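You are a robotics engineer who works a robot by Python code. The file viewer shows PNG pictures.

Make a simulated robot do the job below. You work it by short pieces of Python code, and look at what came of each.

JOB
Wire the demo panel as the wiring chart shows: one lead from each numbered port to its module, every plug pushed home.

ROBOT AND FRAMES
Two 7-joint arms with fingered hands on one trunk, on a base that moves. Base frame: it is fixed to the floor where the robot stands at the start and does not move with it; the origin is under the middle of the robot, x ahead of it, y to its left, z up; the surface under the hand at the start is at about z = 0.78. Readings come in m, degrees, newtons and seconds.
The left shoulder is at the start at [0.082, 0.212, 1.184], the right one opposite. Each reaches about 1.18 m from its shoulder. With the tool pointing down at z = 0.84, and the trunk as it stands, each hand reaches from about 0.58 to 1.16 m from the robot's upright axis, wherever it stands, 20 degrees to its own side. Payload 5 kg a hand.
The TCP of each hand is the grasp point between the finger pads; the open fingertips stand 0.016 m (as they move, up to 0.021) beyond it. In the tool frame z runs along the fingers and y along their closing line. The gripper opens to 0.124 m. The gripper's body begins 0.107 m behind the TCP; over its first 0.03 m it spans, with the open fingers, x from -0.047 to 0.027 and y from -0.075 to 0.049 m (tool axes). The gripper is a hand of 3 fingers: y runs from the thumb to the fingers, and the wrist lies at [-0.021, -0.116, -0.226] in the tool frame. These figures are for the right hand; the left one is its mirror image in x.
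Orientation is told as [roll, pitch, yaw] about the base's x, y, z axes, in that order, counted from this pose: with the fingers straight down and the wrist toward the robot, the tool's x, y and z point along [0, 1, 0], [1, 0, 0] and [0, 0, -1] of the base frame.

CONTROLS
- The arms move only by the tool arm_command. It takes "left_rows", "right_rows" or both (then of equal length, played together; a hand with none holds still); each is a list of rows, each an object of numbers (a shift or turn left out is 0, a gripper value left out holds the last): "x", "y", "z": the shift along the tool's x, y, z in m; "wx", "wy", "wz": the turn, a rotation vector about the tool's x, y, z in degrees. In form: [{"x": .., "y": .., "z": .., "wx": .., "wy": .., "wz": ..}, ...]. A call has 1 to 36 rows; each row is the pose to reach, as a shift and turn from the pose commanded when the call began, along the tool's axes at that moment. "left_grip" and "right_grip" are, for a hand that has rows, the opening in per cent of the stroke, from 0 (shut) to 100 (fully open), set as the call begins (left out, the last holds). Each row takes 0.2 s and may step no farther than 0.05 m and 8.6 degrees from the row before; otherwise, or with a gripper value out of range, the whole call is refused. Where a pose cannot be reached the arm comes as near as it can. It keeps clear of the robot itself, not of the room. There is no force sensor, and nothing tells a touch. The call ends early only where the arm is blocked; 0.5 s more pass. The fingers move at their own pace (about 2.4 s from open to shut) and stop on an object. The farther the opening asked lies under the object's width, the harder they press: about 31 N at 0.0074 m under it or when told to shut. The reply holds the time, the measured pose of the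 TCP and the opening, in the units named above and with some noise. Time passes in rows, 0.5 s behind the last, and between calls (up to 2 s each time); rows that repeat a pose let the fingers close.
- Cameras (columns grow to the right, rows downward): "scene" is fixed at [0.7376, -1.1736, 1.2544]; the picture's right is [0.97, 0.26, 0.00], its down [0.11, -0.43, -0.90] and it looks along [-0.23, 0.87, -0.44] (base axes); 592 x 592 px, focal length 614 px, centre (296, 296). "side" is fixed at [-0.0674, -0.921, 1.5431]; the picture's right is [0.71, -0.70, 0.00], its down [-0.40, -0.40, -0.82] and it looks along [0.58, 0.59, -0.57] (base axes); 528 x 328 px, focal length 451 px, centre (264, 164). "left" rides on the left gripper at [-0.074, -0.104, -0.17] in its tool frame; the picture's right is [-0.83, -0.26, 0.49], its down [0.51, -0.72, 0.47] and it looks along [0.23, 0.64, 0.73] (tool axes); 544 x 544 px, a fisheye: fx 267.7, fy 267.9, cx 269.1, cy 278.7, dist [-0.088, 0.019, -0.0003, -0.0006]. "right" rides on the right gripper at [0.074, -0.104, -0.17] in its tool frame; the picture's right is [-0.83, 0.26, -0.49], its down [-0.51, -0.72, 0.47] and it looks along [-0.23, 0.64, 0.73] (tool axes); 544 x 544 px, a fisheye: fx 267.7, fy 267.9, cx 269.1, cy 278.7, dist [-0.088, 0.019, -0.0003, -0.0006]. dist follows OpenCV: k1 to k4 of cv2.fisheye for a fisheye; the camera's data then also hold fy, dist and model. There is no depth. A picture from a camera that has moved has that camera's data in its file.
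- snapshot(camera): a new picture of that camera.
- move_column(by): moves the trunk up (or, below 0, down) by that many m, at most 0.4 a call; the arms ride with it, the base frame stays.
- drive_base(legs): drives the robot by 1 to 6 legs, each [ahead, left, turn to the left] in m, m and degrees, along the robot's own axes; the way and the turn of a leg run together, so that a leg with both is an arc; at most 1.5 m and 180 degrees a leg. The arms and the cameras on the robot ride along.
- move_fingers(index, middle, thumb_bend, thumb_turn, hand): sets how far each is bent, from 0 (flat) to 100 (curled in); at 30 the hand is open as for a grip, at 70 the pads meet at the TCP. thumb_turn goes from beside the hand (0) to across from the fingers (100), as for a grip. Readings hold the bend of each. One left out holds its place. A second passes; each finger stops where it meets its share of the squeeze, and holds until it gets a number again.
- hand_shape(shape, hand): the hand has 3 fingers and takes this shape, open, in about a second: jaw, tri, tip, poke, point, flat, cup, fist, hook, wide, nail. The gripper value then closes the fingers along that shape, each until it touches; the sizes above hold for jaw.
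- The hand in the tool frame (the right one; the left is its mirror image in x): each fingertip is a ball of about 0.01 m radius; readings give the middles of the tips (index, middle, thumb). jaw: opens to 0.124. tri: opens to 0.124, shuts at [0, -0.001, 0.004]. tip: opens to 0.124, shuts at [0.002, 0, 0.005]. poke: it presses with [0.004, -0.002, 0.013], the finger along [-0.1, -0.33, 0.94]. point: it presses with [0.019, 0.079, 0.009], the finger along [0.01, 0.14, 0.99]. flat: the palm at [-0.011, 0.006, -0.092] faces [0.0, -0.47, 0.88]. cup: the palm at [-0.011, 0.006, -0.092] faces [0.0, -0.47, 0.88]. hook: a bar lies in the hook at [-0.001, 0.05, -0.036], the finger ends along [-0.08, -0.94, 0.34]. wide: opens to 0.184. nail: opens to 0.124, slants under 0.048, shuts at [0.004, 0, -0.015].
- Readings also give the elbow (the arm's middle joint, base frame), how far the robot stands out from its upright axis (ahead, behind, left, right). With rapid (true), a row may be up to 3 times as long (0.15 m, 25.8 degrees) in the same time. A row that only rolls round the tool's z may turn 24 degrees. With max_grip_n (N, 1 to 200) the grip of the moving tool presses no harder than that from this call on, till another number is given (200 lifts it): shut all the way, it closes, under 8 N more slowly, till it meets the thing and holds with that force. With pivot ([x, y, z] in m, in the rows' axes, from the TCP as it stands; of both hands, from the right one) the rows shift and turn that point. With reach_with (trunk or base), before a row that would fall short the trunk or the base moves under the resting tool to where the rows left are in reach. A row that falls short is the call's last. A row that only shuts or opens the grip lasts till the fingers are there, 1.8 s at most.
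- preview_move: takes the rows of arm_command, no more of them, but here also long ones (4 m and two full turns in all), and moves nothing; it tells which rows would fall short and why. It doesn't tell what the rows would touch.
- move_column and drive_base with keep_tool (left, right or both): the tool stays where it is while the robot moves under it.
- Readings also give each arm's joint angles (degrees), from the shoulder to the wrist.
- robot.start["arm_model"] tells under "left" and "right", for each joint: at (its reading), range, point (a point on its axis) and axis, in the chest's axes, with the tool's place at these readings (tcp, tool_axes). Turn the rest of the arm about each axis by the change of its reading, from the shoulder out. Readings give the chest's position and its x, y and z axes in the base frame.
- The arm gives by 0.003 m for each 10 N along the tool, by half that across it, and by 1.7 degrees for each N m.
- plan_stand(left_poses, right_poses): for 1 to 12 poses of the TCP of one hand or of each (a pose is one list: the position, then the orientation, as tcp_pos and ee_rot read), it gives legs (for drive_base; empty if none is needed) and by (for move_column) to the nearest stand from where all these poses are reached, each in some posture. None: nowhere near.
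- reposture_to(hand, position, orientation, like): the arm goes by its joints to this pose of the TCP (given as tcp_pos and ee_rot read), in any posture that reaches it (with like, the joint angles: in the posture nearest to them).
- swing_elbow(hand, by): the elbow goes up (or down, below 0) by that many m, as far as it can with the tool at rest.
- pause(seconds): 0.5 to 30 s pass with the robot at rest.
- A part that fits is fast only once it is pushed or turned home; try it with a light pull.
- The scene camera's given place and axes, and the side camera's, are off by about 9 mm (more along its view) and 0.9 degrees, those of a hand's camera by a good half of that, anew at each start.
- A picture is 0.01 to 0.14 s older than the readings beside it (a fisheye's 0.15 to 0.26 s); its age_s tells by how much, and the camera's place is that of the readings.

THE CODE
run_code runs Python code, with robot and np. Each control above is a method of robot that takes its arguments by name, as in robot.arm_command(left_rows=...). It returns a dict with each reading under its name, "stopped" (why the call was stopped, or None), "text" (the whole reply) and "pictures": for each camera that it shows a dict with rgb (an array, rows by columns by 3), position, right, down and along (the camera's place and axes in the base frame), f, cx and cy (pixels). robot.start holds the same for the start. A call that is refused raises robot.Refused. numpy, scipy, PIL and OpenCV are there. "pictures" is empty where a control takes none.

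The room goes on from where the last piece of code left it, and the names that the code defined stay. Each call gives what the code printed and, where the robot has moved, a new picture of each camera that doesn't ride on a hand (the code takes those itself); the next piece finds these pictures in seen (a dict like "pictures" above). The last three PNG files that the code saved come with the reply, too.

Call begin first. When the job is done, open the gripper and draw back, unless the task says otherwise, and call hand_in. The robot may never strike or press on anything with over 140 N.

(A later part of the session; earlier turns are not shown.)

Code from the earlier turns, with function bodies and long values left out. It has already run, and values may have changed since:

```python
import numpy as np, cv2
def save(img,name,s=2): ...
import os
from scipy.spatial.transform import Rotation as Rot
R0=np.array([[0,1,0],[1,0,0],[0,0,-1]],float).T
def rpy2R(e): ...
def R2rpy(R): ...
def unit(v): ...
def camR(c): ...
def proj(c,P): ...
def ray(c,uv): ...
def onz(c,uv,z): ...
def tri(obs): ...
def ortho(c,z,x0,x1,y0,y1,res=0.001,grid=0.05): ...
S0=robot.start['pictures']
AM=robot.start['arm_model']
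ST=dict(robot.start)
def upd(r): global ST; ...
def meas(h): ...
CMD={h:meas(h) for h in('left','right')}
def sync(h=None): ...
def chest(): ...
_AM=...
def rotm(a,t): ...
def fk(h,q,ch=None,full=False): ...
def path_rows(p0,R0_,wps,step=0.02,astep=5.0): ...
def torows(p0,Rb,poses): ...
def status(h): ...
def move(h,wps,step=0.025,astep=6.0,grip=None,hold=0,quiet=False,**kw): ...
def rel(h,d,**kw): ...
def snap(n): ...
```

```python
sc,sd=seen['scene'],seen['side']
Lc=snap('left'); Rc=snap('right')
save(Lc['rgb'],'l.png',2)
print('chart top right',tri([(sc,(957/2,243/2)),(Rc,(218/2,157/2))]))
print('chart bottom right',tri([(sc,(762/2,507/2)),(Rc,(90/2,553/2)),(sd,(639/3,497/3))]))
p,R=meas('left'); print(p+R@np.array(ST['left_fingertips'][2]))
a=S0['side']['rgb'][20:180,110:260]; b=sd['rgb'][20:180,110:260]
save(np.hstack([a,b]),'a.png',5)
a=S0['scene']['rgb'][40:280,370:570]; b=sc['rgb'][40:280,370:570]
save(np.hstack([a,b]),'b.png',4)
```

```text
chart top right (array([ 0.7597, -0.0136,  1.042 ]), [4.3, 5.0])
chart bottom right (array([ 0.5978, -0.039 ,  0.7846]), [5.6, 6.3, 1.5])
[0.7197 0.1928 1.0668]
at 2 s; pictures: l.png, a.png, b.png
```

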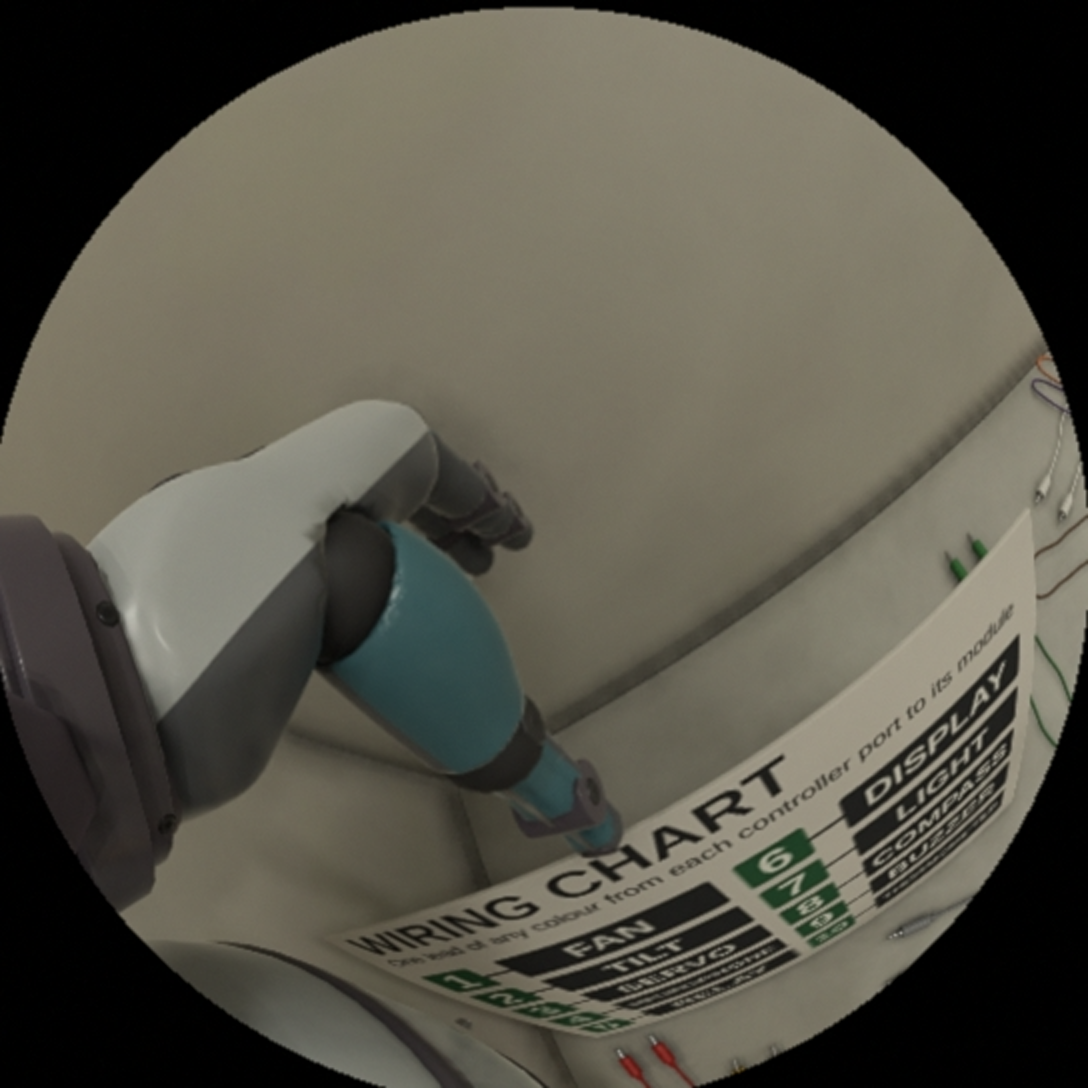

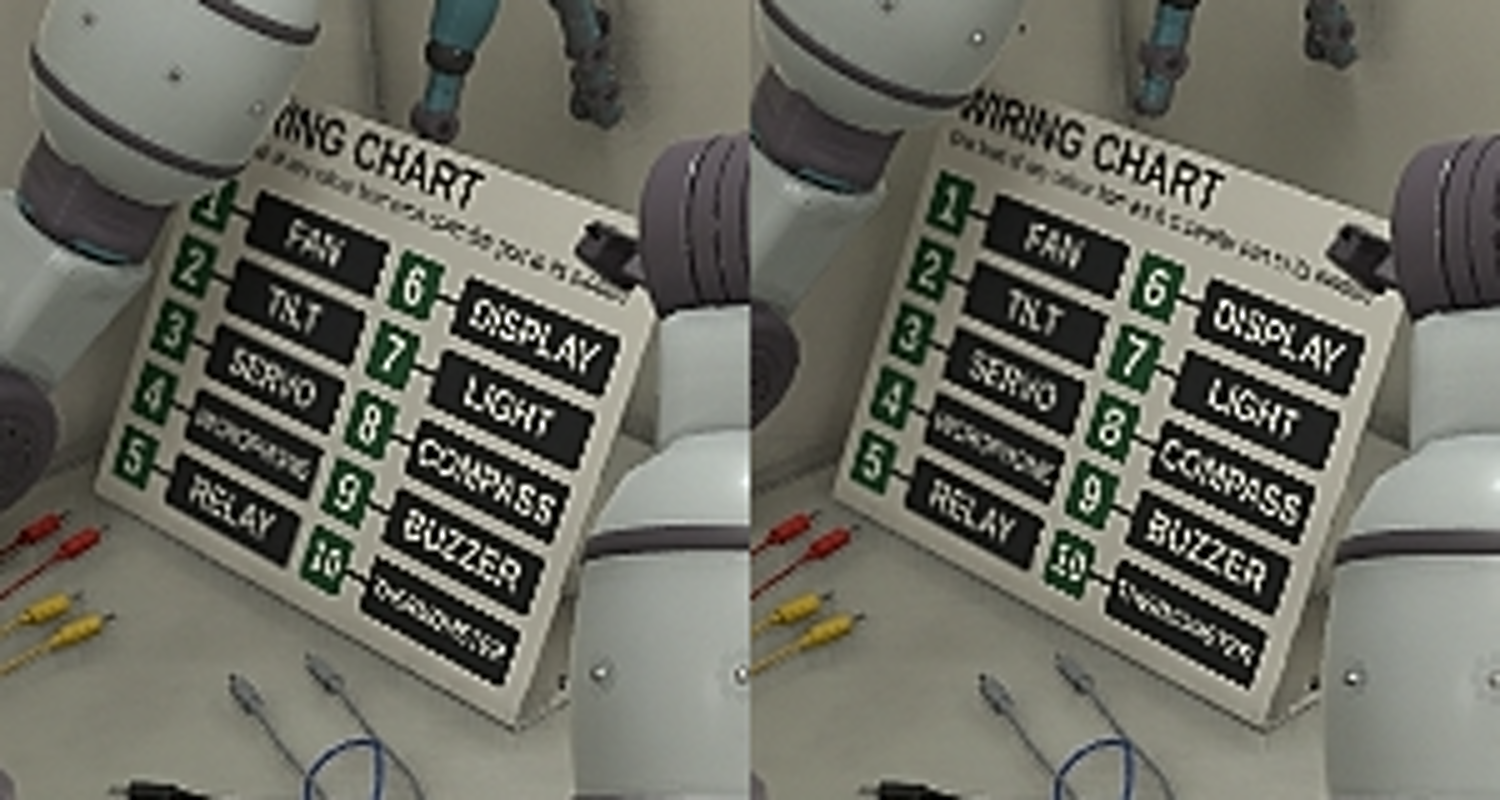

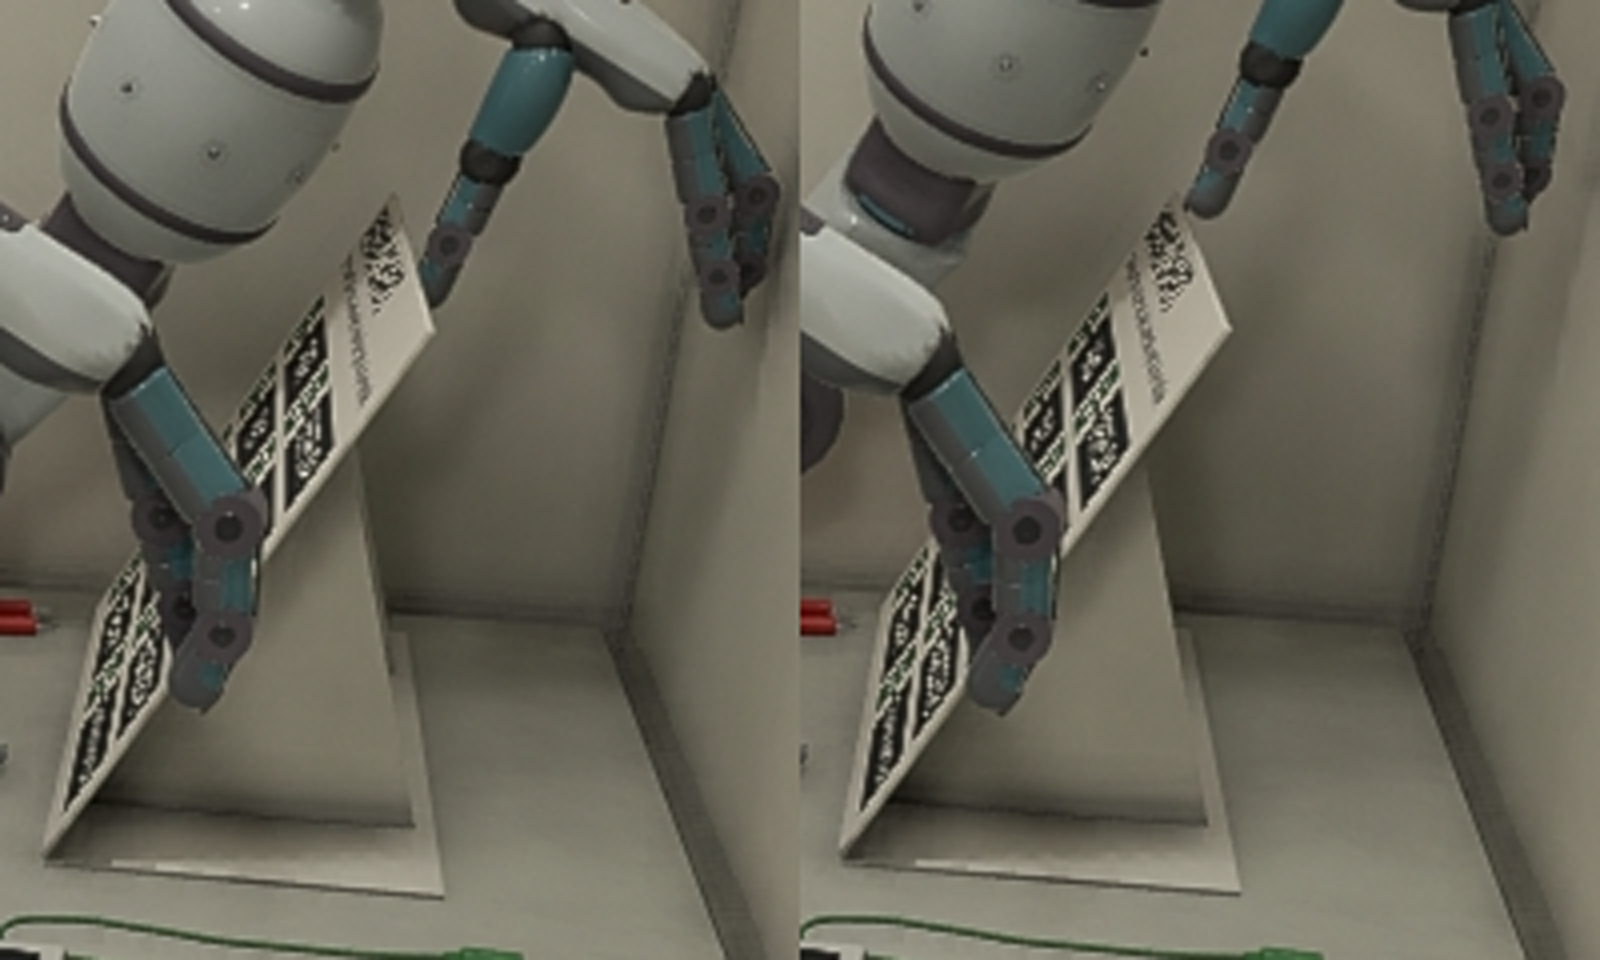

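```python
r=upd(robot.drive_base(legs=[[0,-0.12,0]])); print(r['text']); sync()
```

```text
time_s: 3.7
left_tcp_pos: [0.7928, 0.0693, 1.0699]
left_ee_rot: [-0.3, 0.0, -0.2]
left_width: 0.1233
left_shape: jaw
left_bend: [30.0, 30.0, 30.0, 97.0]
left_fingertips: [[-0.009, 0.0713, 0.0044], [0.0157, 0.072, 0.0052], [-0.0003, -0.0722, 0.0018]]
left_joint angles: [83.5, 19.6, -16.1, 107.1, 25.6, -115.1, 22.9]
left_elbow: [0.4633, 0.2398, 0.9339]
right_tcp_pos: [0.6022, -0.4696, 0.9889]
right_ee_rot: [0.2, -0.1, -0.2]
right_width: 0.1238
right_shape: jaw
right_bend: [30.0, 30.0, 30.0, 97.0]
right_fingertips: [[0.0095, 0.0712, 0.004], [-0.0161, 0.0716, 0.005], [0.0003, -0.072, 0.002]]
right_joint angles: [54.9, 40.9, 4.2, 133.0, 44.8, -111.8, 26.0]
right_elbow: [0.2607, -0.6514, 0.8667]
trunk travel left (down, up): [-0.378, 0.185]
robot x, y, heading: [-0.0018, -0.1218, -0.4]
stands out: [0.888, 0.277, 0.445, 0.622]
chest position: [0.0649, -0.1251, 1.1944]
chest axes: [[0.8568, -0.0002, -0.5156], [0.0011, 1.0, 0.0014], [0.5156, -0.0017, 0.8568]]
at 4 s; pictures: scene, side
```

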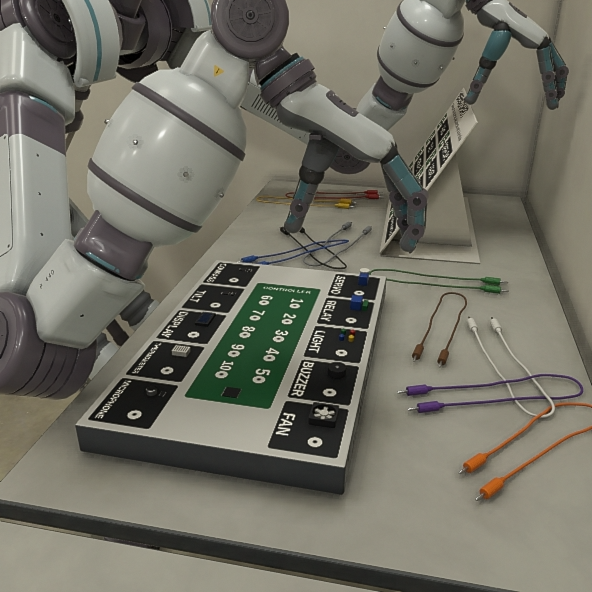

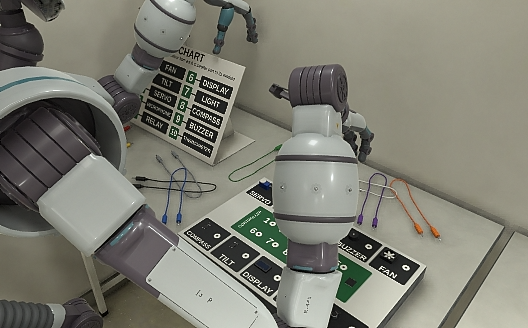

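```python
def body():
    print({k:ST[k] for k in ['robot x, y, heading','chest position','chest axes','trunk travel left (down, up)','stands out']}); status('left'); status('right')
r=upd(robot.move_column(by=0.06)); print(r['stopped']); sync(); body()
if not r['stopped'] and ST['left_elbow'][1]<0.30:
    r=upd(robot.move_column(by=0.06)); print(r['stopped']); sync(); body()
```

```text
None
{'robot x, y, heading': [-0.0017, -0.1251, -0.2], 'chest position': [0.0532, -0.1226, 1.2528], 'chest axes': [[0.8924, -0.0011, -0.4512], [0.0012, 1.0, 0.0], [0.4512, -0.0005, 0.8924]], 'trunk travel left (down, up)': [-0.438, 0.125], 'stands out': [0.889, 0.26, 0.433, 0.676]}
left p [0.7927 0.0717 1.1282] rpy [-0.5, 0.1, -0.3] w 0.1233 q [79.5, 18.1, -15.0, 105.2, 23.9, -114.5, 20.9] elb [0.4555, 0.2271, 0.995]
right p [ 0.6012 -0.4678  1.048 ] rpy [0.2, -0.1, -0.2] w 0.1238 q [51.4, 50.4, -1.8, 131.6, 50.2, -103.5, 33.0] elb [0.2297, -0.701, 0.9795]
None
{'robot x, y, heading': [-0.0017, -0.1251, -0.2], 'chest position': [0.0332, -0.1233, 1.3173], 'chest axes': [[0.9404, -0.0011, -0.3401], [0.0012, 1.0, 0.0], [0.3401, -0.0004, 0.9404]], 'trunk travel left (down, up)': [-0.498, 0.065], 'stands out': [0.889, 0.26, 0.421, 0.702]}
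left p [0.7943 0.0701 1.1871] rpy [-0.5, -0.1, -0.3] w 0.1233 q [72.7, 16.8, -14.6, 102.1, 22.0, -112.2, 19.1] elb [0.4368, 0.2188, 1.0617]
right p [ 0.602  -0.4668  1.1083] rpy [0.1, -0.1, -0.1] w 0.1238 q [47.4, 55.8, -9.0, 128.9, 51.8, -96.9, 36.3] elb [0.2061, -0.7275, 1.0871]
at 6 s; pictures: scene, side
```

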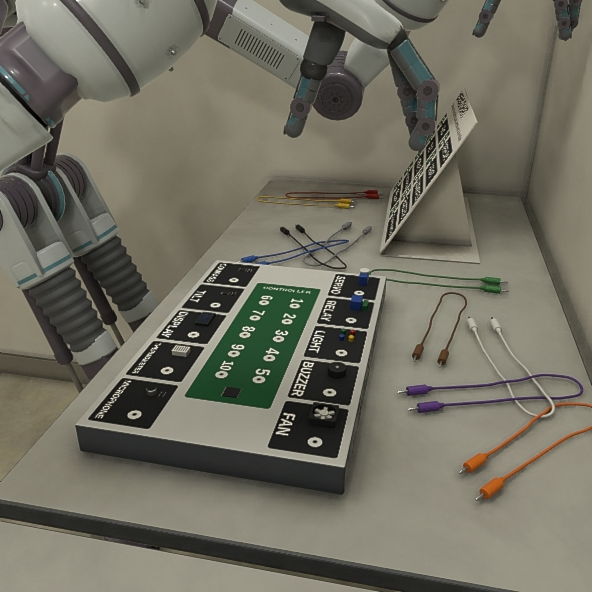

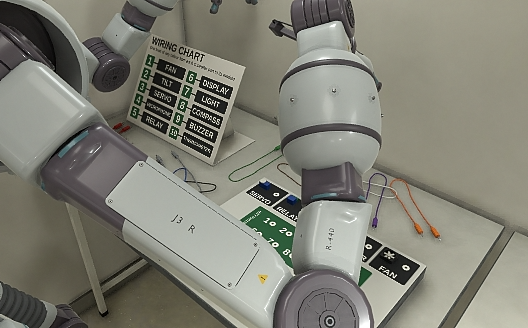

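```python
def hold(h,n=1,grip=None,**kw):
    a={h+'_rows':[{'x':0.0}]*n}
    if grip is not None: a[h+'_grip']=grip
    return upd(robot.arm_command(**a,**kw))
def fing(h): print(ST[h+'_shape'],ST[h+'_width'],ST[h+'_bend'],ST[h+'_fingertips'])
r=robot.preview_move(right_rows=[{'z':0.1},{'z':0.2,'wy':30}]); print(r)
ims=[];ims2=[]
for sh in ['tip','nail','tri']:
    upd(robot.hand_shape(shape=sh,hand='right')); fing('right')
    for g in [50,30,12]:
        r=hold('right',1,g); fing('right')
    print(r['pictures'].keys())
    ims.append(snap('right')['rgb'][150:450,150:450]); ims2.append(snap('scene')['rgb'][0:200,270:470])
save(np.hstack(ims),'a.png',2); save(np.hstack(ims2),'b.png',3)
```

```text
{'stopped': None, 'text': 'every row is in reach\nright fingertips at the last pose, as now bent (base frame): [[0.672, -0.459, 0.911], [0.673, -0.48, 0.897], [0.529, -0.467, 0.908]]', 'every row is in reach': '', 'right fingertips at the last pose, as now bent (base frame)': [[0.672, -0.459, 0.911], [0.673, -0.48, 0.897], [0.529, -0.467, 0.908]], 'pictures': {}}
tip 0.1192 [32.0, 90.0, 30.0, 97.0] [[0.0013, 0.0676, 0.0038], [-0.0131, -0.0036, -0.0511], [0.0003, -0.072, 0.002]]
tip 0.0623 [49.0, 93.0, 51.0, 100.0] [[0.0001, 0.0413, 0.0042], [-0.0134, -0.0052, -0.0573], [0.0003, -0.0422, 0.004]]
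tip 0.0389 [58.0, 93.0, 57.0, 100.0] [[0.0012, 0.0267, 0.0053], [-0.0134, -0.004, -0.0573], [0.0004, -0.0278, 0.003]]
tip 0.0132 [71.0, 95.0, 66.0, 100.0] [[0.0042, 0.0078, 0.0032], [-0.0135, -0.0048, -0.0601], [0.0013, -0.0093, 0.001]]
dict_keys([])
nail 0.1127 [31.0, 93.0, 33.0, 97.0] [[0.0009, 0.0697, 0.0036], [-0.0132, -0.0032, -0.0573], [0.0004, -0.0709, 0.0022]]
nail 0.0619 [53.0, 93.0, 45.0, 100.0] [[0.0014, 0.0397, -0.0028], [-0.013, -0.0034, -0.0562], [0.0017, -0.0413, -0.0047]]
nail 0.0354 [71.0, 93.0, 50.0, 100.0] [[0.0044, 0.0263, -0.0152], [-0.0129, -0.0031, -0.0573], [0.0036, -0.0285, -0.0173]]
nail 0.0155 [73.0, 93.0, 50.0, 100.0] [[0.0047, 0.0184, -0.014], [-0.0129, -0.0041, -0.0563], [0.0033, -0.0173, -0.0161]]
dict_keys([])
tri 0.1142 [31.0, 35.0, 34.0, 98.0] [[0.0113, 0.069, 0.0052], [-0.0136, 0.0643, 0.0065], [0.0008, -0.0704, 0.0033]]
tri 0.0613 [50.0, 50.0, 50.0, 100.0] [[0.0128, 0.0406, 0.0054], [-0.0117, 0.0408, 0.0043], [0.0001, -0.0413, 0.003]]
tri 0.0355 [59.0, 58.0, 59.0, 100.0] [[0.0115, 0.0268, 0.0053], [-0.0124, 0.0279, 0.0052], [0.0003, -0.0276, 0.0032]]
tri 0.0147 [69.0, 69.0, 65.0, 100.0] [[0.012, 0.0135, 0.004], [-0.0124, 0.0131, 0.0029], [0.0006, -0.011, 0.0005]]
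dict_keys([])
at 23 s; pictures: scene, side, a.png, b.png
```

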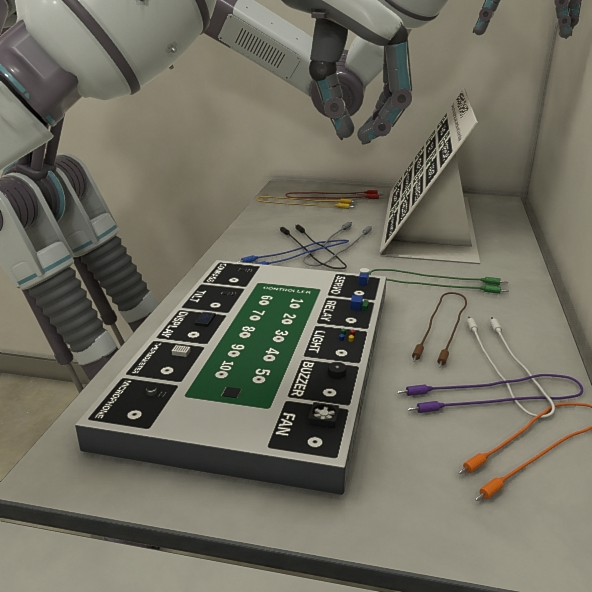

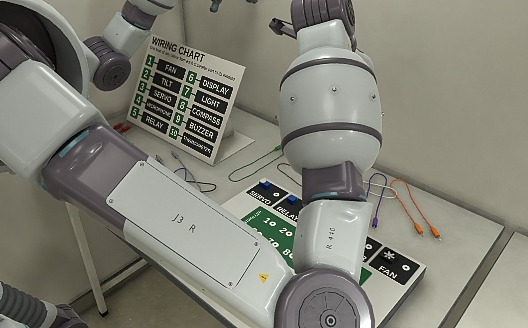

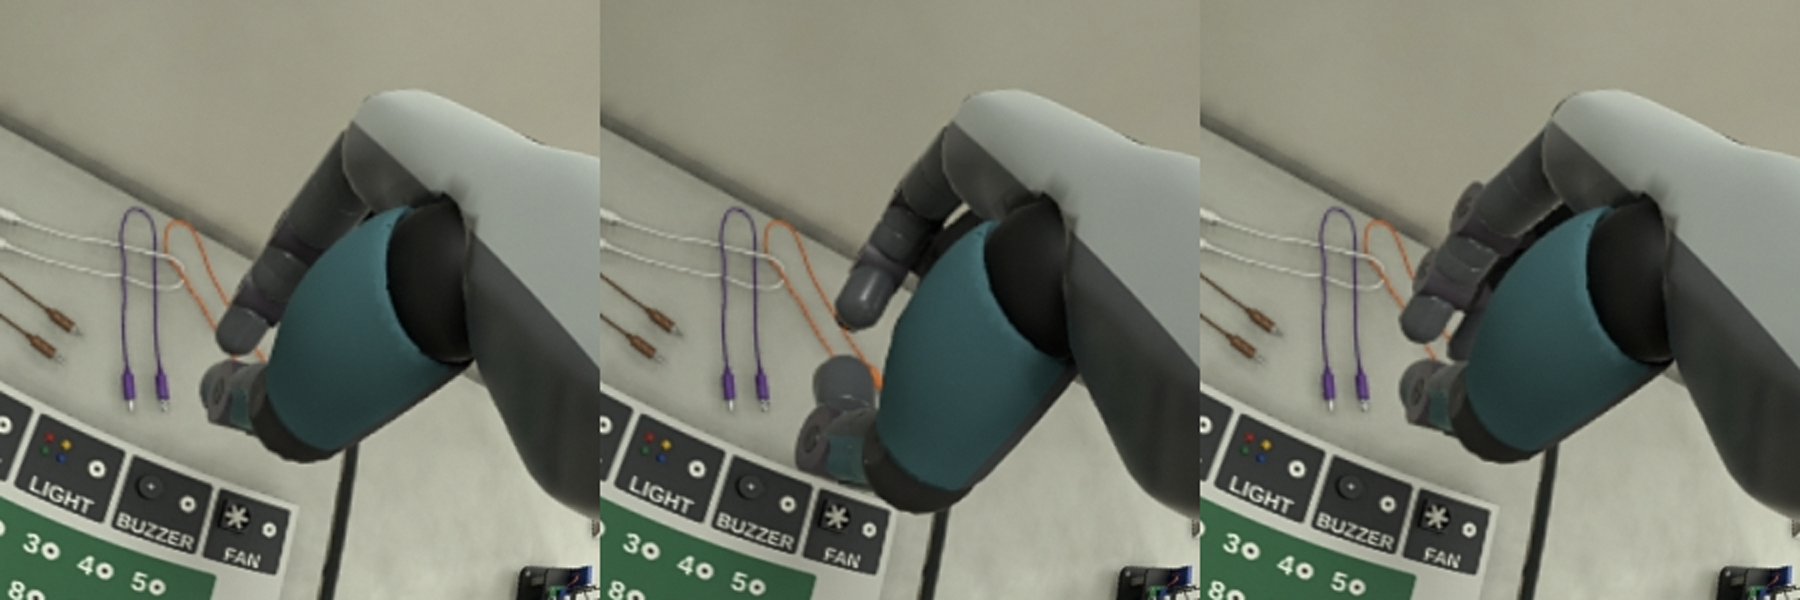

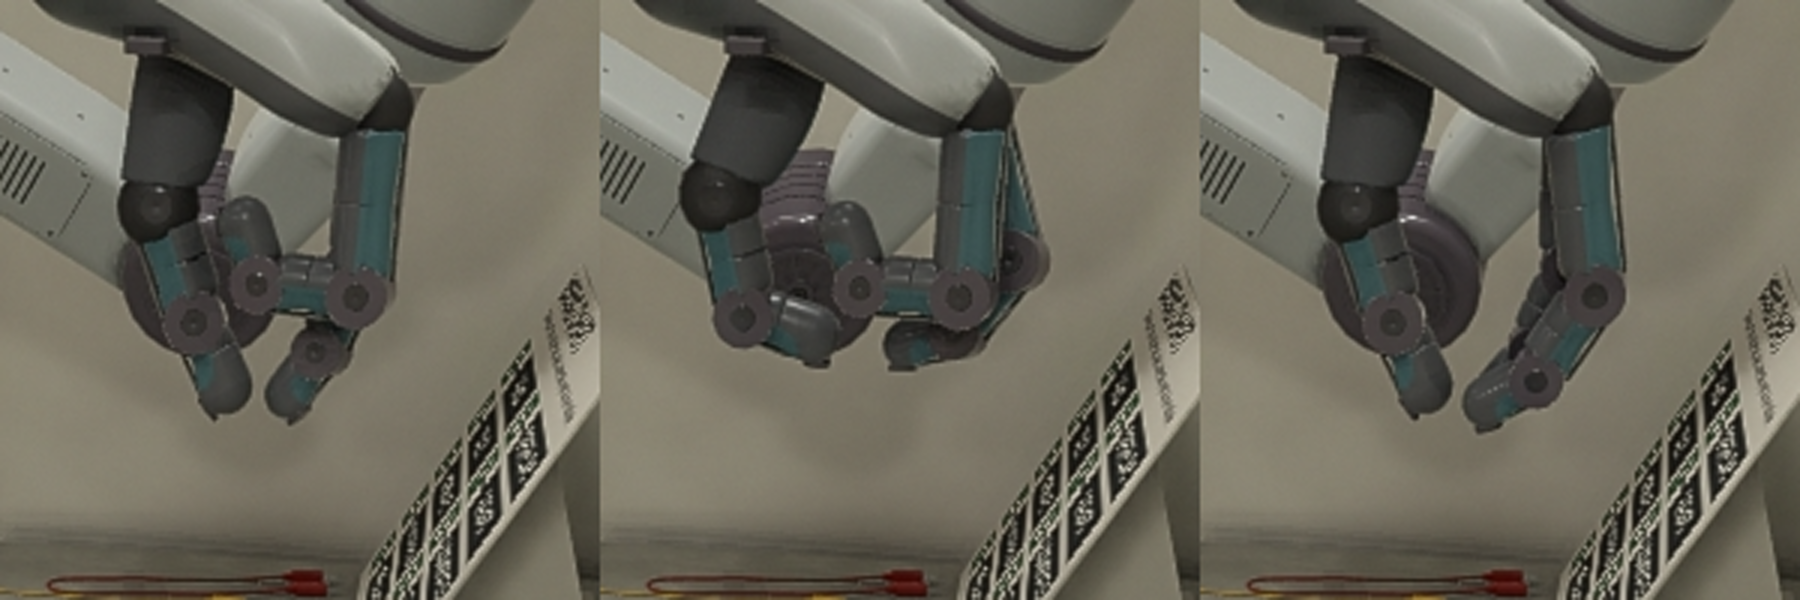

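```python
upd(robot.hand_shape(shape='tip',hand='right')); hold('right',1,30)
p,R=CMD['right']
move('right',[([0.55,-0.55,1.10],rpy2R([0,0,-45]))])
a=snap('right')
move('right',[([0.45,-0.68,1.10],rpy2R([0,0,-100]))])
b=snap('right')
save(a['rgb'],'a.png',1.6); save(b['rgb'],'b.png',1.6); body()
```

```text
right p [ 0.549  -0.5525  1.1017] rpy [-0.1, 0.3, -44.8] w 0.0368 q [50.1, 72.2, -20.9, 133.4, 47.3, -107.8, 83.0] elb [0.158, -0.7873, 1.1935]
   err mm [-1.  -2.5  1.7] deg 0.37
!! stopped: None err 0.03 10.5
time_s: 34.2
left_tcp_pos: [0.7921, 0.0712, 1.19]
left_ee_rot: [-0.5, 0.0, -0.3]
left_width: 0.1234
left_shape: jaw
left_bend: [30.0, 30.0, 30.0, 97.0]
left_fingertips: [[-0.009, 0.0713, 0.0044], [0.0157, 0.072, 0.0052], [-0.0003, -0.0722, 0.0018]]
left_joint angles: [72.7, 16.6, -14.5, 102.0, 21.9, -112.5, 18.9]
left_elbow: [0.4375, 0.2197, 1.061]
right_tcp_pos: [0.4694, -0.6571, 1.0994]
right_ee_rot: [0.0, 0.2, -89.5]
right_width: 0.0368
right_shape: tip
right_bend: [57.0, 93.0, 57.0, 100.0]
right_fingertips: [[0.0015, 0.0287, 0.0051], [-0.013, -0.0037, -0.0563], [-0.0002, -0.0289, 0.0035]]

right p [ 0.4694 -0.6571  1.0994] rpy [0.0, 0.2, -89.5] w 0.0368 q [93.5, 88.6, -71.4, 131.0, 61.6, -115.3, 124.5] elb [0.0956, -0.8109, 1.3108]
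{'robot x, y, heading': [-0.0017, -0.1251, -0.2], 'chest position': [0.031, -0.1226, 1.3184], 'chest axes': [[0.9412, -0.0011, -0.3379], [0.0012, 1.0, 0.0], [0.3379, -0.0004, 0.9412]], 'trunk travel left (down, up)': [-0.498, 0.065], 'stands out': [0.888, 0.26, 0.42, 0.771]}
left p [0.7921 0.0712 1.19  ] rpy [-0.5, 0.0, -0.3] w 0.1234 q [72.7, 16.6, -14.5, 102.0, 21.9, -112.5, 18.9] elb [0.4375, 0.2197, 1.061]
right p [ 0.4694 -0.6571  1.0994] rpy [0.0, 0.2, -89.5] w 0.0368 q [93.5, 88.6, -71.4, 131.0, 61.6, -115.3, 124.5] elb [0.0956, -0.8109, 1.3108]
at 34 s; pictures: scene, side, a.png, b.png
```

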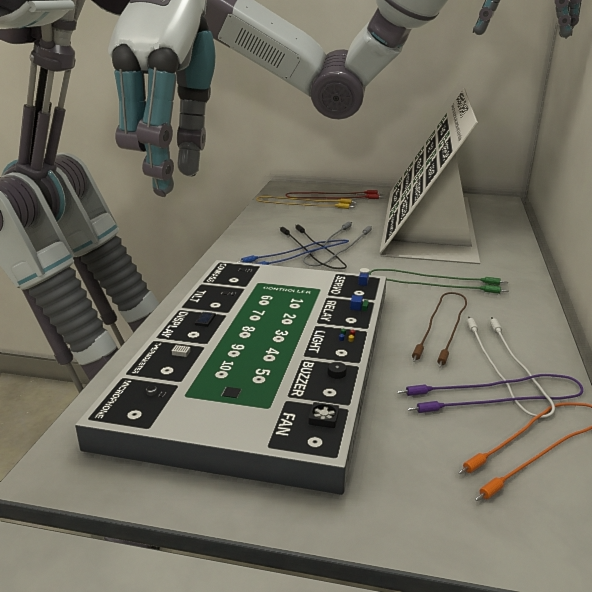

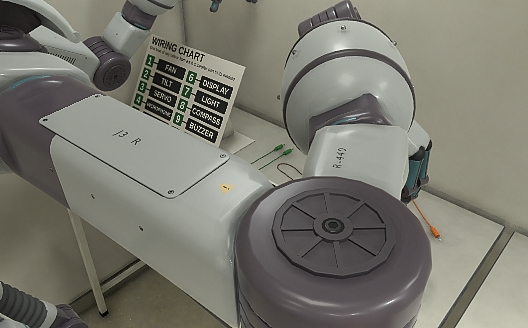

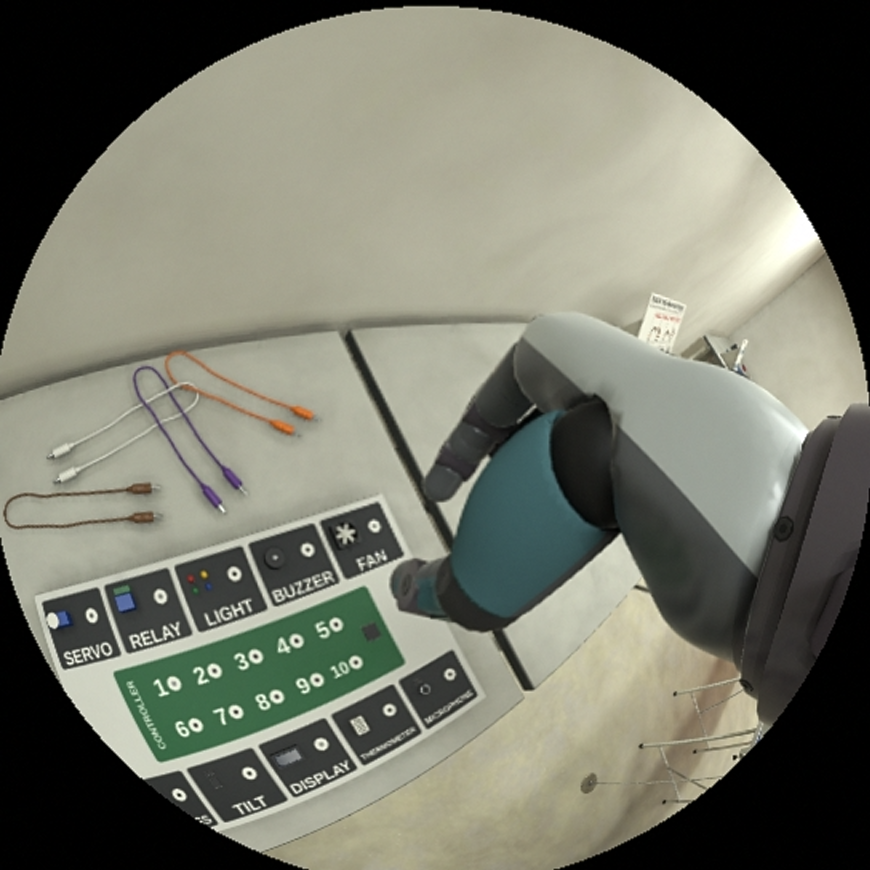

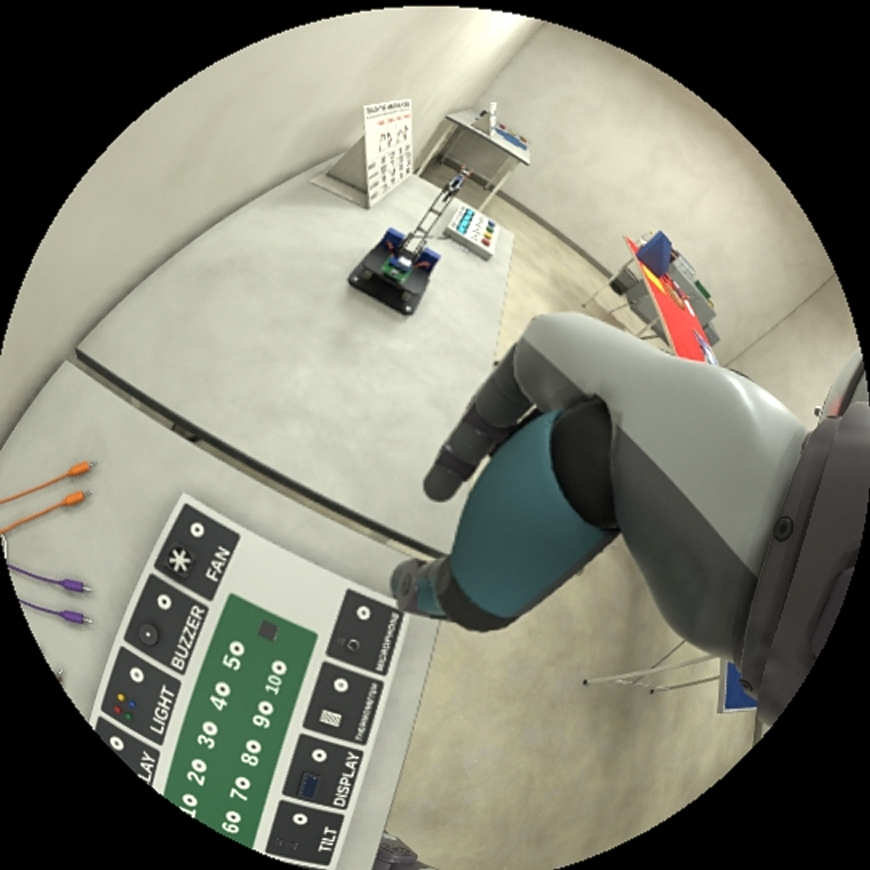

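```python
for uv in [(642,746),(675,693),(664,802),(588,783),(695,752)]: print(onz(a,np.array(uv)/1.6,0))
for uv in [(586,682),(652,691),(583,306)]: print(onz(b,np.array(uv)/1.6,0))
print('blue table corner',onz(b,np.array((720,712))/1.6,0.75),onz(b,np.array((722,660))/1.6,0.75))
print('mini arm',onz(b,np.array((410,315))/1.6,0.78),onz(b,np.array((348,282))/1.6,0.78))
CAL=[('right',a),('right',b),('right',S0['right'])]
def jac(h,q,ch):
    p,R,pts,ax=fk(h,q,ch,True)
    return p,R,np.vstack([np.cross(ax,p-pts).T,ax.T]),pts
def ik(h,pt,Rt,q0,ch=None,iters=60,marg=3):
    ch=ch or chest(); q=np.array(q0,float); rg=_AM[h]['rg']
    for i in range(iters):
        p,R,J,pts=jac(h,q,ch)
        e=np.r_[pt-p,Rot.from_matrix(Rt@R.T).as_rotvec()*0.3]
        if np.linalg.norm(e)<2e-4: return q,True
        J=J.copy();J[3:]*=0.3
        for k in range(3):
            dq=np.degrees(J.T@np.linalg.solve(J@J.T+1e-4*np.eye(6),e))
            lim=((q<=rg[:,0]+marg+1e-6)&(dq<0))|((q>=rg[:,1]-marg-1e-6)&(dq>0))
            if not lim.any(): break
            J[:,lim]=0
        m=np.abs(dq).max()
        if m>20: dq*=20/m
        q=np.clip(q+dq,rg[:,0]+marg,rg[:,1]-marg)
    return q,False
# table frame: yaw about +2.4 deg
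def box_d(P,c,half,yaw=0):
    Rz=rotm([0,0,1],np.radians(yaw)); d=np.abs((P-c)@Rz)-half
    return np.linalg.norm(np.maximum(d,0),axis=1)+np.minimum(d.max(axis=1),0)
def chart_d(P):
    # leaning board, foot at x~0.59, top at x~0.76,z~1.045
    Rz=rotm([0,0,1],np.radians(4)); Q=(P-np.array([0.595,-0.04,0.775]))@Rz
    n=unit([-0.27,0,0.165])
    f=np.c_[Q@n,Q[:,2]-0.275,-Q[:,1],Q[:,1]-0.46,Q[:,0]-0.2]
    return np.where((f>0).any(axis=1),np.maximum(f.max(axis=1),0.8*np.linalg.norm(np.maximum(f,0),axis=1)),f.max(axis=1))
ZT=0.775
def obst(P):
    return dict(table=box_d(P,np.array([0.61,-0.9,ZT-0.05]),np.array([0.335,1.4,0.05]),2.4),
      panel=box_d(P,np.array([0.493,-0.452,0.80]),np.array([0.165,0.25,0.045]),2.4),
      chart=chart_d(P), wall=(0.915-0.042*P[:,1])-P[:,0], lwall=0.425+0.042*P[:,0]-P[:,1],
      mini=box_d(P,np.array([0.5,-1.35,0.9]),np.array([0.25,0.22,0.2])))
def arm_spheres(h,q,ch=None):
    p,R,pts,ax=fk(h,q,ch,True); S=[]
    for t in np.linspace(0.2,1,6): S.append((*(pts[1]+(pts[3]-pts[1])*t),0.07))
    for t,r in [(0.25,0.06),(0.5,0.075),(0.62,0.078),(0.75,0.07),(1,0.055)]: 
        a=pts[3]+(pts[4]-pts[3])*(t/0.33) if t<0.33 else pts[4]+(pts[5]-pts[4])*((t-0.33)/0.67)
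        S.append((*a,r))
    return np.array(S)
def hand_spheres(h,p,R):
    s=1 if h=='right' else -1
    T=np.array([[-0.021,-0.116,-0.226,0.055],[-0.021,-0.075,-0.172,0.042],[-0.01,-0.03,-0.135,0.036],[-0.005,0.01,-0.11,0.03],[0.074,-0.104,-0.17,0.028],[0.005,-0.04,-0.08,0.025],[-0.005,0.045,-0.075,0.024],[0.0,0.055,-0.04,0.02],[0,-0.04,-0.045,0.015]])
    T=T*[s,1,1,1]
    return np.c_[T[:,:3]@R.T+p,T[:,3]]
def clear(S):
    o=obst(S[:,:3]); return {k:round(float((v-S[:,3]).min()),3) for k,v in o.items()}
def minclear(S):
    c=clear(S); k=min(c,key=c.get); return c[k],k
def arm_arm(qL,qR,ch=None):
    A=np.vstack([arm_spheres('left',qL,ch),hand_spheres('left',*fk('left',qL,ch))]); B=np.vstack([arm_spheres('right',qR,ch),hand_spheres('right',*fk('right',qR,ch))])
    return float((np.linalg.norm(A[:,None,:3]-B[None,:,:3],axis=2)-A[:,None,3]-B[None,:,3]).min())
def Q(h): return np.array(ST[h+'_joint angles'],float)
for h in('left','right'): print(h,clear(arm_spheres(h,Q(h))),clear(hand_spheres(h,*meas(h))), fk(h,Q(h))[0]-meas(h)[0])
```

```text
[-0.8551 -1.9528  0.    ]
[-0.8199 -2.4176  0.    ]
[-1.4455 -1.9823  0.    ]
[-0.7105 -1.5106  0.    ]
[-1.4325 -2.4553  0.    ]
[-0.9063 -0.9651  0.    ]
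[-1.5042 -1.0056  0.    ]
[-0.7282 -4.0235  0.    ]
blue table corner [-0.7614 -0.7132  0.75  ] [-0.7417 -0.8896  0.75  ]
mini arm [ 0.5233 -1.2412  0.78  ] [ 0.6629 -1.2263  0.78  ]
left {'table': 0.217, 'panel': 0.403, 'chart': 0.169, 'wall': 0.179, 'lwall': 0.157, 'mini': 1.191} {'table': 0.435, 'panel': 0.469, 'chart': 0.16, 'wall': 0.045, 'lwall': 0.304, 'mini': 1.131} [ 0.0003 -0.0005 -0.0005]
right {'table': 0.467, 'panel': 0.397, 'chart': 0.518, 'wall': 0.436, 'lwall': 0.787, 'mini': 0.341} {'table': 0.344, 'panel': 0.274, 'chart': 0.489, 'wall': 0.368, 'lwall': 0.931, 'mini': 0.4} [-0.0003  0.0007  0.001 ]
at 34 s; pictures: none, as the robot has not moved
```

```python
def preview(h,wps):
    p0,Rb=CMD[h]; poses=path_rows(p0,Rb,wps,0.05,10)
    if len(poses)>36: poses=[poses[i] for i in np.linspace(0,len(poses)-1,36).astype(int)]
    r=robot.preview_move(**{h+'_rows':torows(p0,Rb,poses)})
    return ('every row is in reach' in r['text']), r['text']
print(preview('right',[([0.58,-0.5,1.08],rpy2R([0,0,0]))]))
move('right',[([0.58,-0.5,1.08],rpy2R([0,0,0]))])
r=upd(robot.drive_base(legs=[[-0.2,-0.25,0]])); print(r['stopped']); 
X=[]
for i in range(8):
    r=upd(robot.pause(seconds=0.5)); X.append(np.r_[r['right_tcp_pos'],r['right_ee_rot'],r['robot x, y, heading']])
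X=np.array(X); print(X); sync(); body()
for i in range(3):
    c=snap('right'); print(c['position'],c['along'],c['age_s'])
```

```text
(True, 'every row is in reach\nright fingertips at the last pose, as now bent (base frame): [[0.609, -0.499, 1.076], [0.576, -0.513, 1.138], [0.551, -0.5, 1.078]]')
right p [ 0.5797 -0.4993  1.0793] rpy [-0.3, 0.1, 0.2] w 0.0368 q [88.4, 84.5, -68.4, 130.2, 60.7, -66.4, 50.5] elb [0.1289, -0.8092, 1.2955]
   err mm [-0.3  0.7 -0.7] deg 0.37
None
[[ 0.3765 -0.7485  1.0802 -0.4     0.      0.     -0.2007 -0.3708  0.2   ]
 [ 0.3766 -0.7483  1.0801 -0.4     0.      0.     -0.2007 -0.3708  0.2   ]
 [ 0.3754 -0.7474  1.0796 -0.4     0.      0.     -0.2007 -0.3708  0.2   ]
 [ 0.3754 -0.7475  1.0796 -0.4     0.      0.     -0.2007 -0.3708  0.2   ]
 [ 0.3754 -0.7475  1.0796 -0.4     0.      0.     -0.2007 -0.3708  0.2   ]
 [ 0.3754 -0.7475  1.0796 -0.4     0.      0.     -0.2007 -0.3708  0.2   ]
 [ 0.3754 -0.7475  1.0796 -0.4     0.      0.     -0.2007 -0.3708  0.2   ]
 [ 0.3754 -0.7475  1.0796 -0.4     0.      0.     -0.2007 -0.3708  0.2   ]]
{'robot x, y, heading': [-0.2007, -0.3708, 0.2], 'chest position': [-0.1712, -0.3707, 1.3183], 'chest axes': [[0.9412, -0.0025, -0.3379], [0.0027, 1.0, 0.0], [0.3379, -0.0009, 0.9412]], 'trunk travel left (down, up)': [-0.499, 0.065], 'stands out': [0.888, 0.26, 0.42, 0.768]}
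left p [ 0.5904 -0.178   1.1903] rpy [-0.5, 0.1, -0.4] w 0.1234 q [72.7, 16.6, -14.5, 102.0, 21.9, -112.5, 18.9] elb [0.2355, -0.0338, 1.0589]
right p [ 0.3754 -0.7475  1.0796] rpy [-0.4, 0.0, 0.0] w 0.0368 q [88.3, 84.5, -68.4, 130.2, 60.7, -66.3, 50.6] elb [-0.0754, -1.0552, 1.2953]
[ 0.2718 -0.6735  1.2503] [ 0.6423 -0.234  -0.7299] 0.194
[ 0.2718 -0.6735  1.2503] [ 0.6423 -0.234  -0.7299] 0.194
[ 0.2718 -0.6735  1.2503] [ 0.6423 -0.234  -0.7299] 0.194
at 45 s; pictures: scene, side
```

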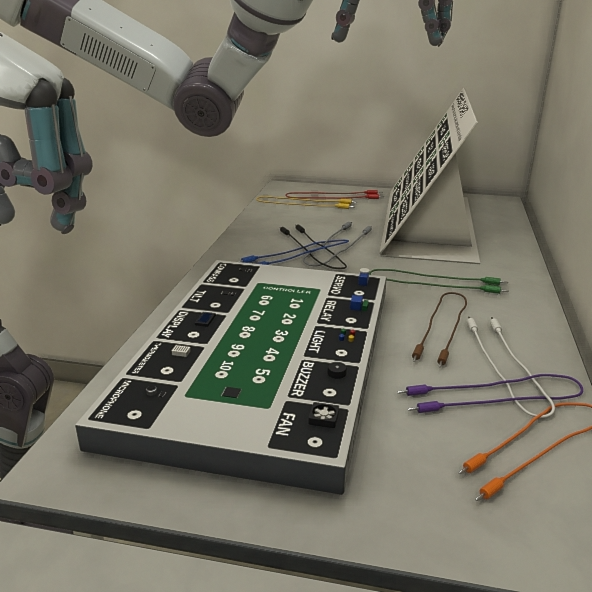

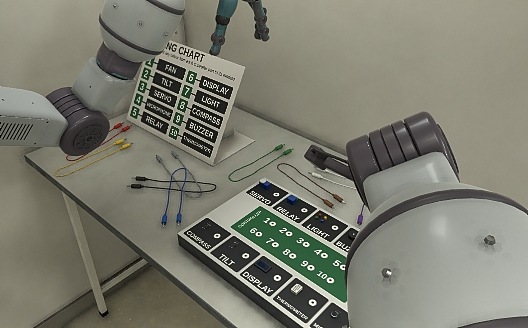

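```python
def pick_R(h,head,alpha=45):
    d=np.array([np.cos(np.radians(head)),np.sin(np.radians(head)),0]); Z=np.array([0,0,1.]); a=np.radians(alpha)
    z=-np.cos(a)*Z+np.sin(a)*d; x=np.cos(a)*d+np.sin(a)*Z
    if h=='left': x=-x
    return np.array([x,np.cross(z,x),z]).T
def ins_R(h,head,alpha=45):
    # head = heading of the horizontal part of tool z
    hd=np.array([np.cos(np.radians(head)),np.sin(np.radians(head)),0]); Z=np.array([0,0,1.]); a=np.radians(alpha)
    z=-np.sin(a)*Z+np.cos(a)*hd; x=-np.cos(a)*Z-np.sin(a)*hd
    if h=='left': x=-x
    return np.array([x,np.cross(z,x),z]).T
def other(h): return 'left' if h=='right' else 'right'
def check(h,wps,verbose=True):
    p0,Rb=CMD[h]; poses=path_rows(p0,Rb,wps,0.03,8); q=Q(h); ch=chest(); out=dict(hand=(9,''),arm=(9,''),aa=9,ok=True)
    for p,R in poses:
        q,ok=ik(h,p,R,q,ch); out['ok']&=ok
        out['hand']=min(out['hand'],minclear(hand_spheres(h,p,R))); out['arm']=min(out['arm'],minclear(arm_spheres(h,q,ch)))
        out['aa']=min(out['aa'],round(arm_arm(*( (q,Q('right')) if h=='left' else (Q('left'),q)),ch),3))
    out['q']=q.round(0)
    if verbose: print(out)
    return out
def smove(h,wps,step=0.03,astep=7,chunk=6,hm=0.015,am=0.03,grip=None,quiet=False,**kw):
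    o=check(h,wps,False); ok,txt=preview(h,wps)
    if o['hand'][0]<hm or o['arm'][0]<am or o['aa']<0.02 or not ok:
        print('REFUSE',o,txt if not ok else ''); return False
    p0,Rb=CMD[h]; poses=path_rows(p0,Rb,wps,step,astep)
    while poses:
        n=chunk if minclear(arm_spheres(h,Q(h)))[0]<0.15 or o['arm'][0]<0.12 else 16
        part,poses=poses[:n],poses[n:]
        if not move(h,part,step=1,astep=90,grip=grip,quiet=True,**kw): return False
        c=minclear(arm_spheres(h,Q(h)))
        if c[0]<am*0.7: print('ARM CLOSE',c); status(h); return False
    if not quiet: status(h); print('   arm',minclear(arm_spheres(h,Q(h))),'hand',minclear(hand_spheres(h,*meas(h))),'aa',round(arm_arm(Q('left'),Q('right')),3))
    return True
def look(h,wait=0.5):
    if wait: upd(robot.pause(seconds=wait))
    c=dict(snap(h))
    if h in CMD: c['cmd']=CMD[h]; c['meas']=meas(h); c['q']=Q(h); c['ch']=chest()
    c['name']=h
    return c
VR=[]
views=[([0.50,-0.58,1.02],rpy2R([0,0,0])),([0.55,-0.55,0.95],rpy2R([0,20,0])),([0.5,-0.55,0.97],rpy2R([0,0,-40])),([0.5,-0.55,0.96],ins_R('right',-45,60)),
 ([0.50,-0.55,0.93],ins_R('right',-30,45)),([0.5,-0.5,0.92],ins_R('right',0,45)),([0.42,-0.55,0.93],ins_R('right',20,45)),([0.52,-0.55,0.96],rpy2R([0,10,30])),([0.55,-0.55,0.98],pick_R('right',80,25))]
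for v in views:
    if smove('right',[v]): VR.append(look('right'))
save(np.vstack([np.hstack([c['rgb'] for c in (VR+VR)[i*3:i*3+3]]) for i in range(3)]),'a.png',1)
```

```text
right p [ 0.501  -0.5791  1.0233] rpy [0.3, 0.2, 0.0] w 0.0368 q [88.5, 55.8, -72.2, 116.9, 47.7, -76.0, 61.3] elb [0.1245, -0.9617, 1.2145]
   arm (0.169, 'mini') hand (0.198, 'panel') aa 0.263
right p [ 0.5511 -0.5503  0.9536] rpy [0.1, 19.9, 0.1] w 0.0368 q [90.0, 42.5, -74.7, 93.8, 62.8, -81.2, 49.5] elb [0.2049, -0.8824, 1.195]
   arm (0.2, 'mini') hand (0.107, 'panel') aa 0.255
right p [ 0.5018 -0.55    0.9733] rpy [0.5, 0.0, -40.3] w 0.0368 q [87.8, 43.2, -77.1, 112.9, 38.0, -103.2, 102.0] elb [0.1948, -0.8863, 1.177]
   arm (0.192, 'mini') hand (0.148, 'panel') aa 0.221
right p [ 0.5023 -0.5489  0.9622] rpy [-30.0, 0.0, 45.1] w 0.0368 q [97.2, 54.0, -94.5, 119.2, 32.9, -58.8, 27.0] elb [0.1473, -0.9474, 1.2452]
   arm (0.182, 'mini') hand (0.132, 'panel') aa 0.31
right p [ 0.5007 -0.5496  0.931 ] rpy [-45.0, -0.3, 60.3] w 0.0368 q [93.6, 56.2, -99.0, 121.2, 13.4, -49.9, 20.5] elb [0.1287, -0.9606, 1.2245]
   arm (0.172, 'mini') hand (0.095, 'panel') aa 0.362
right p [ 0.5017 -0.5004  0.9205] rpy [-45.3, 0.0, 89.7] w 0.0368 q [104.9, 55.6, -112.7, 115.1, 27.4, -18.4, -3.4] elb [0.144, -0.9563, 1.277]
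   arm (0.194, 'panel') hand (0.084, 'panel') aa 0.353
right p [ 0.4196 -0.55    0.9291] rpy [-44.9, -0.4, 110.1] w 0.0368 q [132.1, 57.9, -146.4, 118.4, 16.9, 9.0, 0.6] elb [0.1123, -0.9798, 1.3792]
   arm (0.204, 'panel') hand (0.093, 'panel') aa 0.392
right p [ 0.5206 -0.548   0.9609] rpy [0.2, 9.9, 30.2] w 0.0367 q [122.4, 46.7, -120.7, 102.8, 79.6, -43.0, 31.3] elb [0.1902, -0.9102, 1.3729]
   arm (0.283, 'mini') hand (0.126, 'panel') aa 0.297
right p [ 0.5512 -0.5491  0.9819] rpy [25.3, 0.1, -10.2] w 0.0367 q [111.5, 56.1, -109.6, 109.5, 47.9, -40.7, 94.2] elb [0.1394, -0.9582, 1.3095]
   arm (0.221, 'mini') hand (0.153, 'panel') aa 0.293
at 69 s; pictures: scene, side, a.png
```

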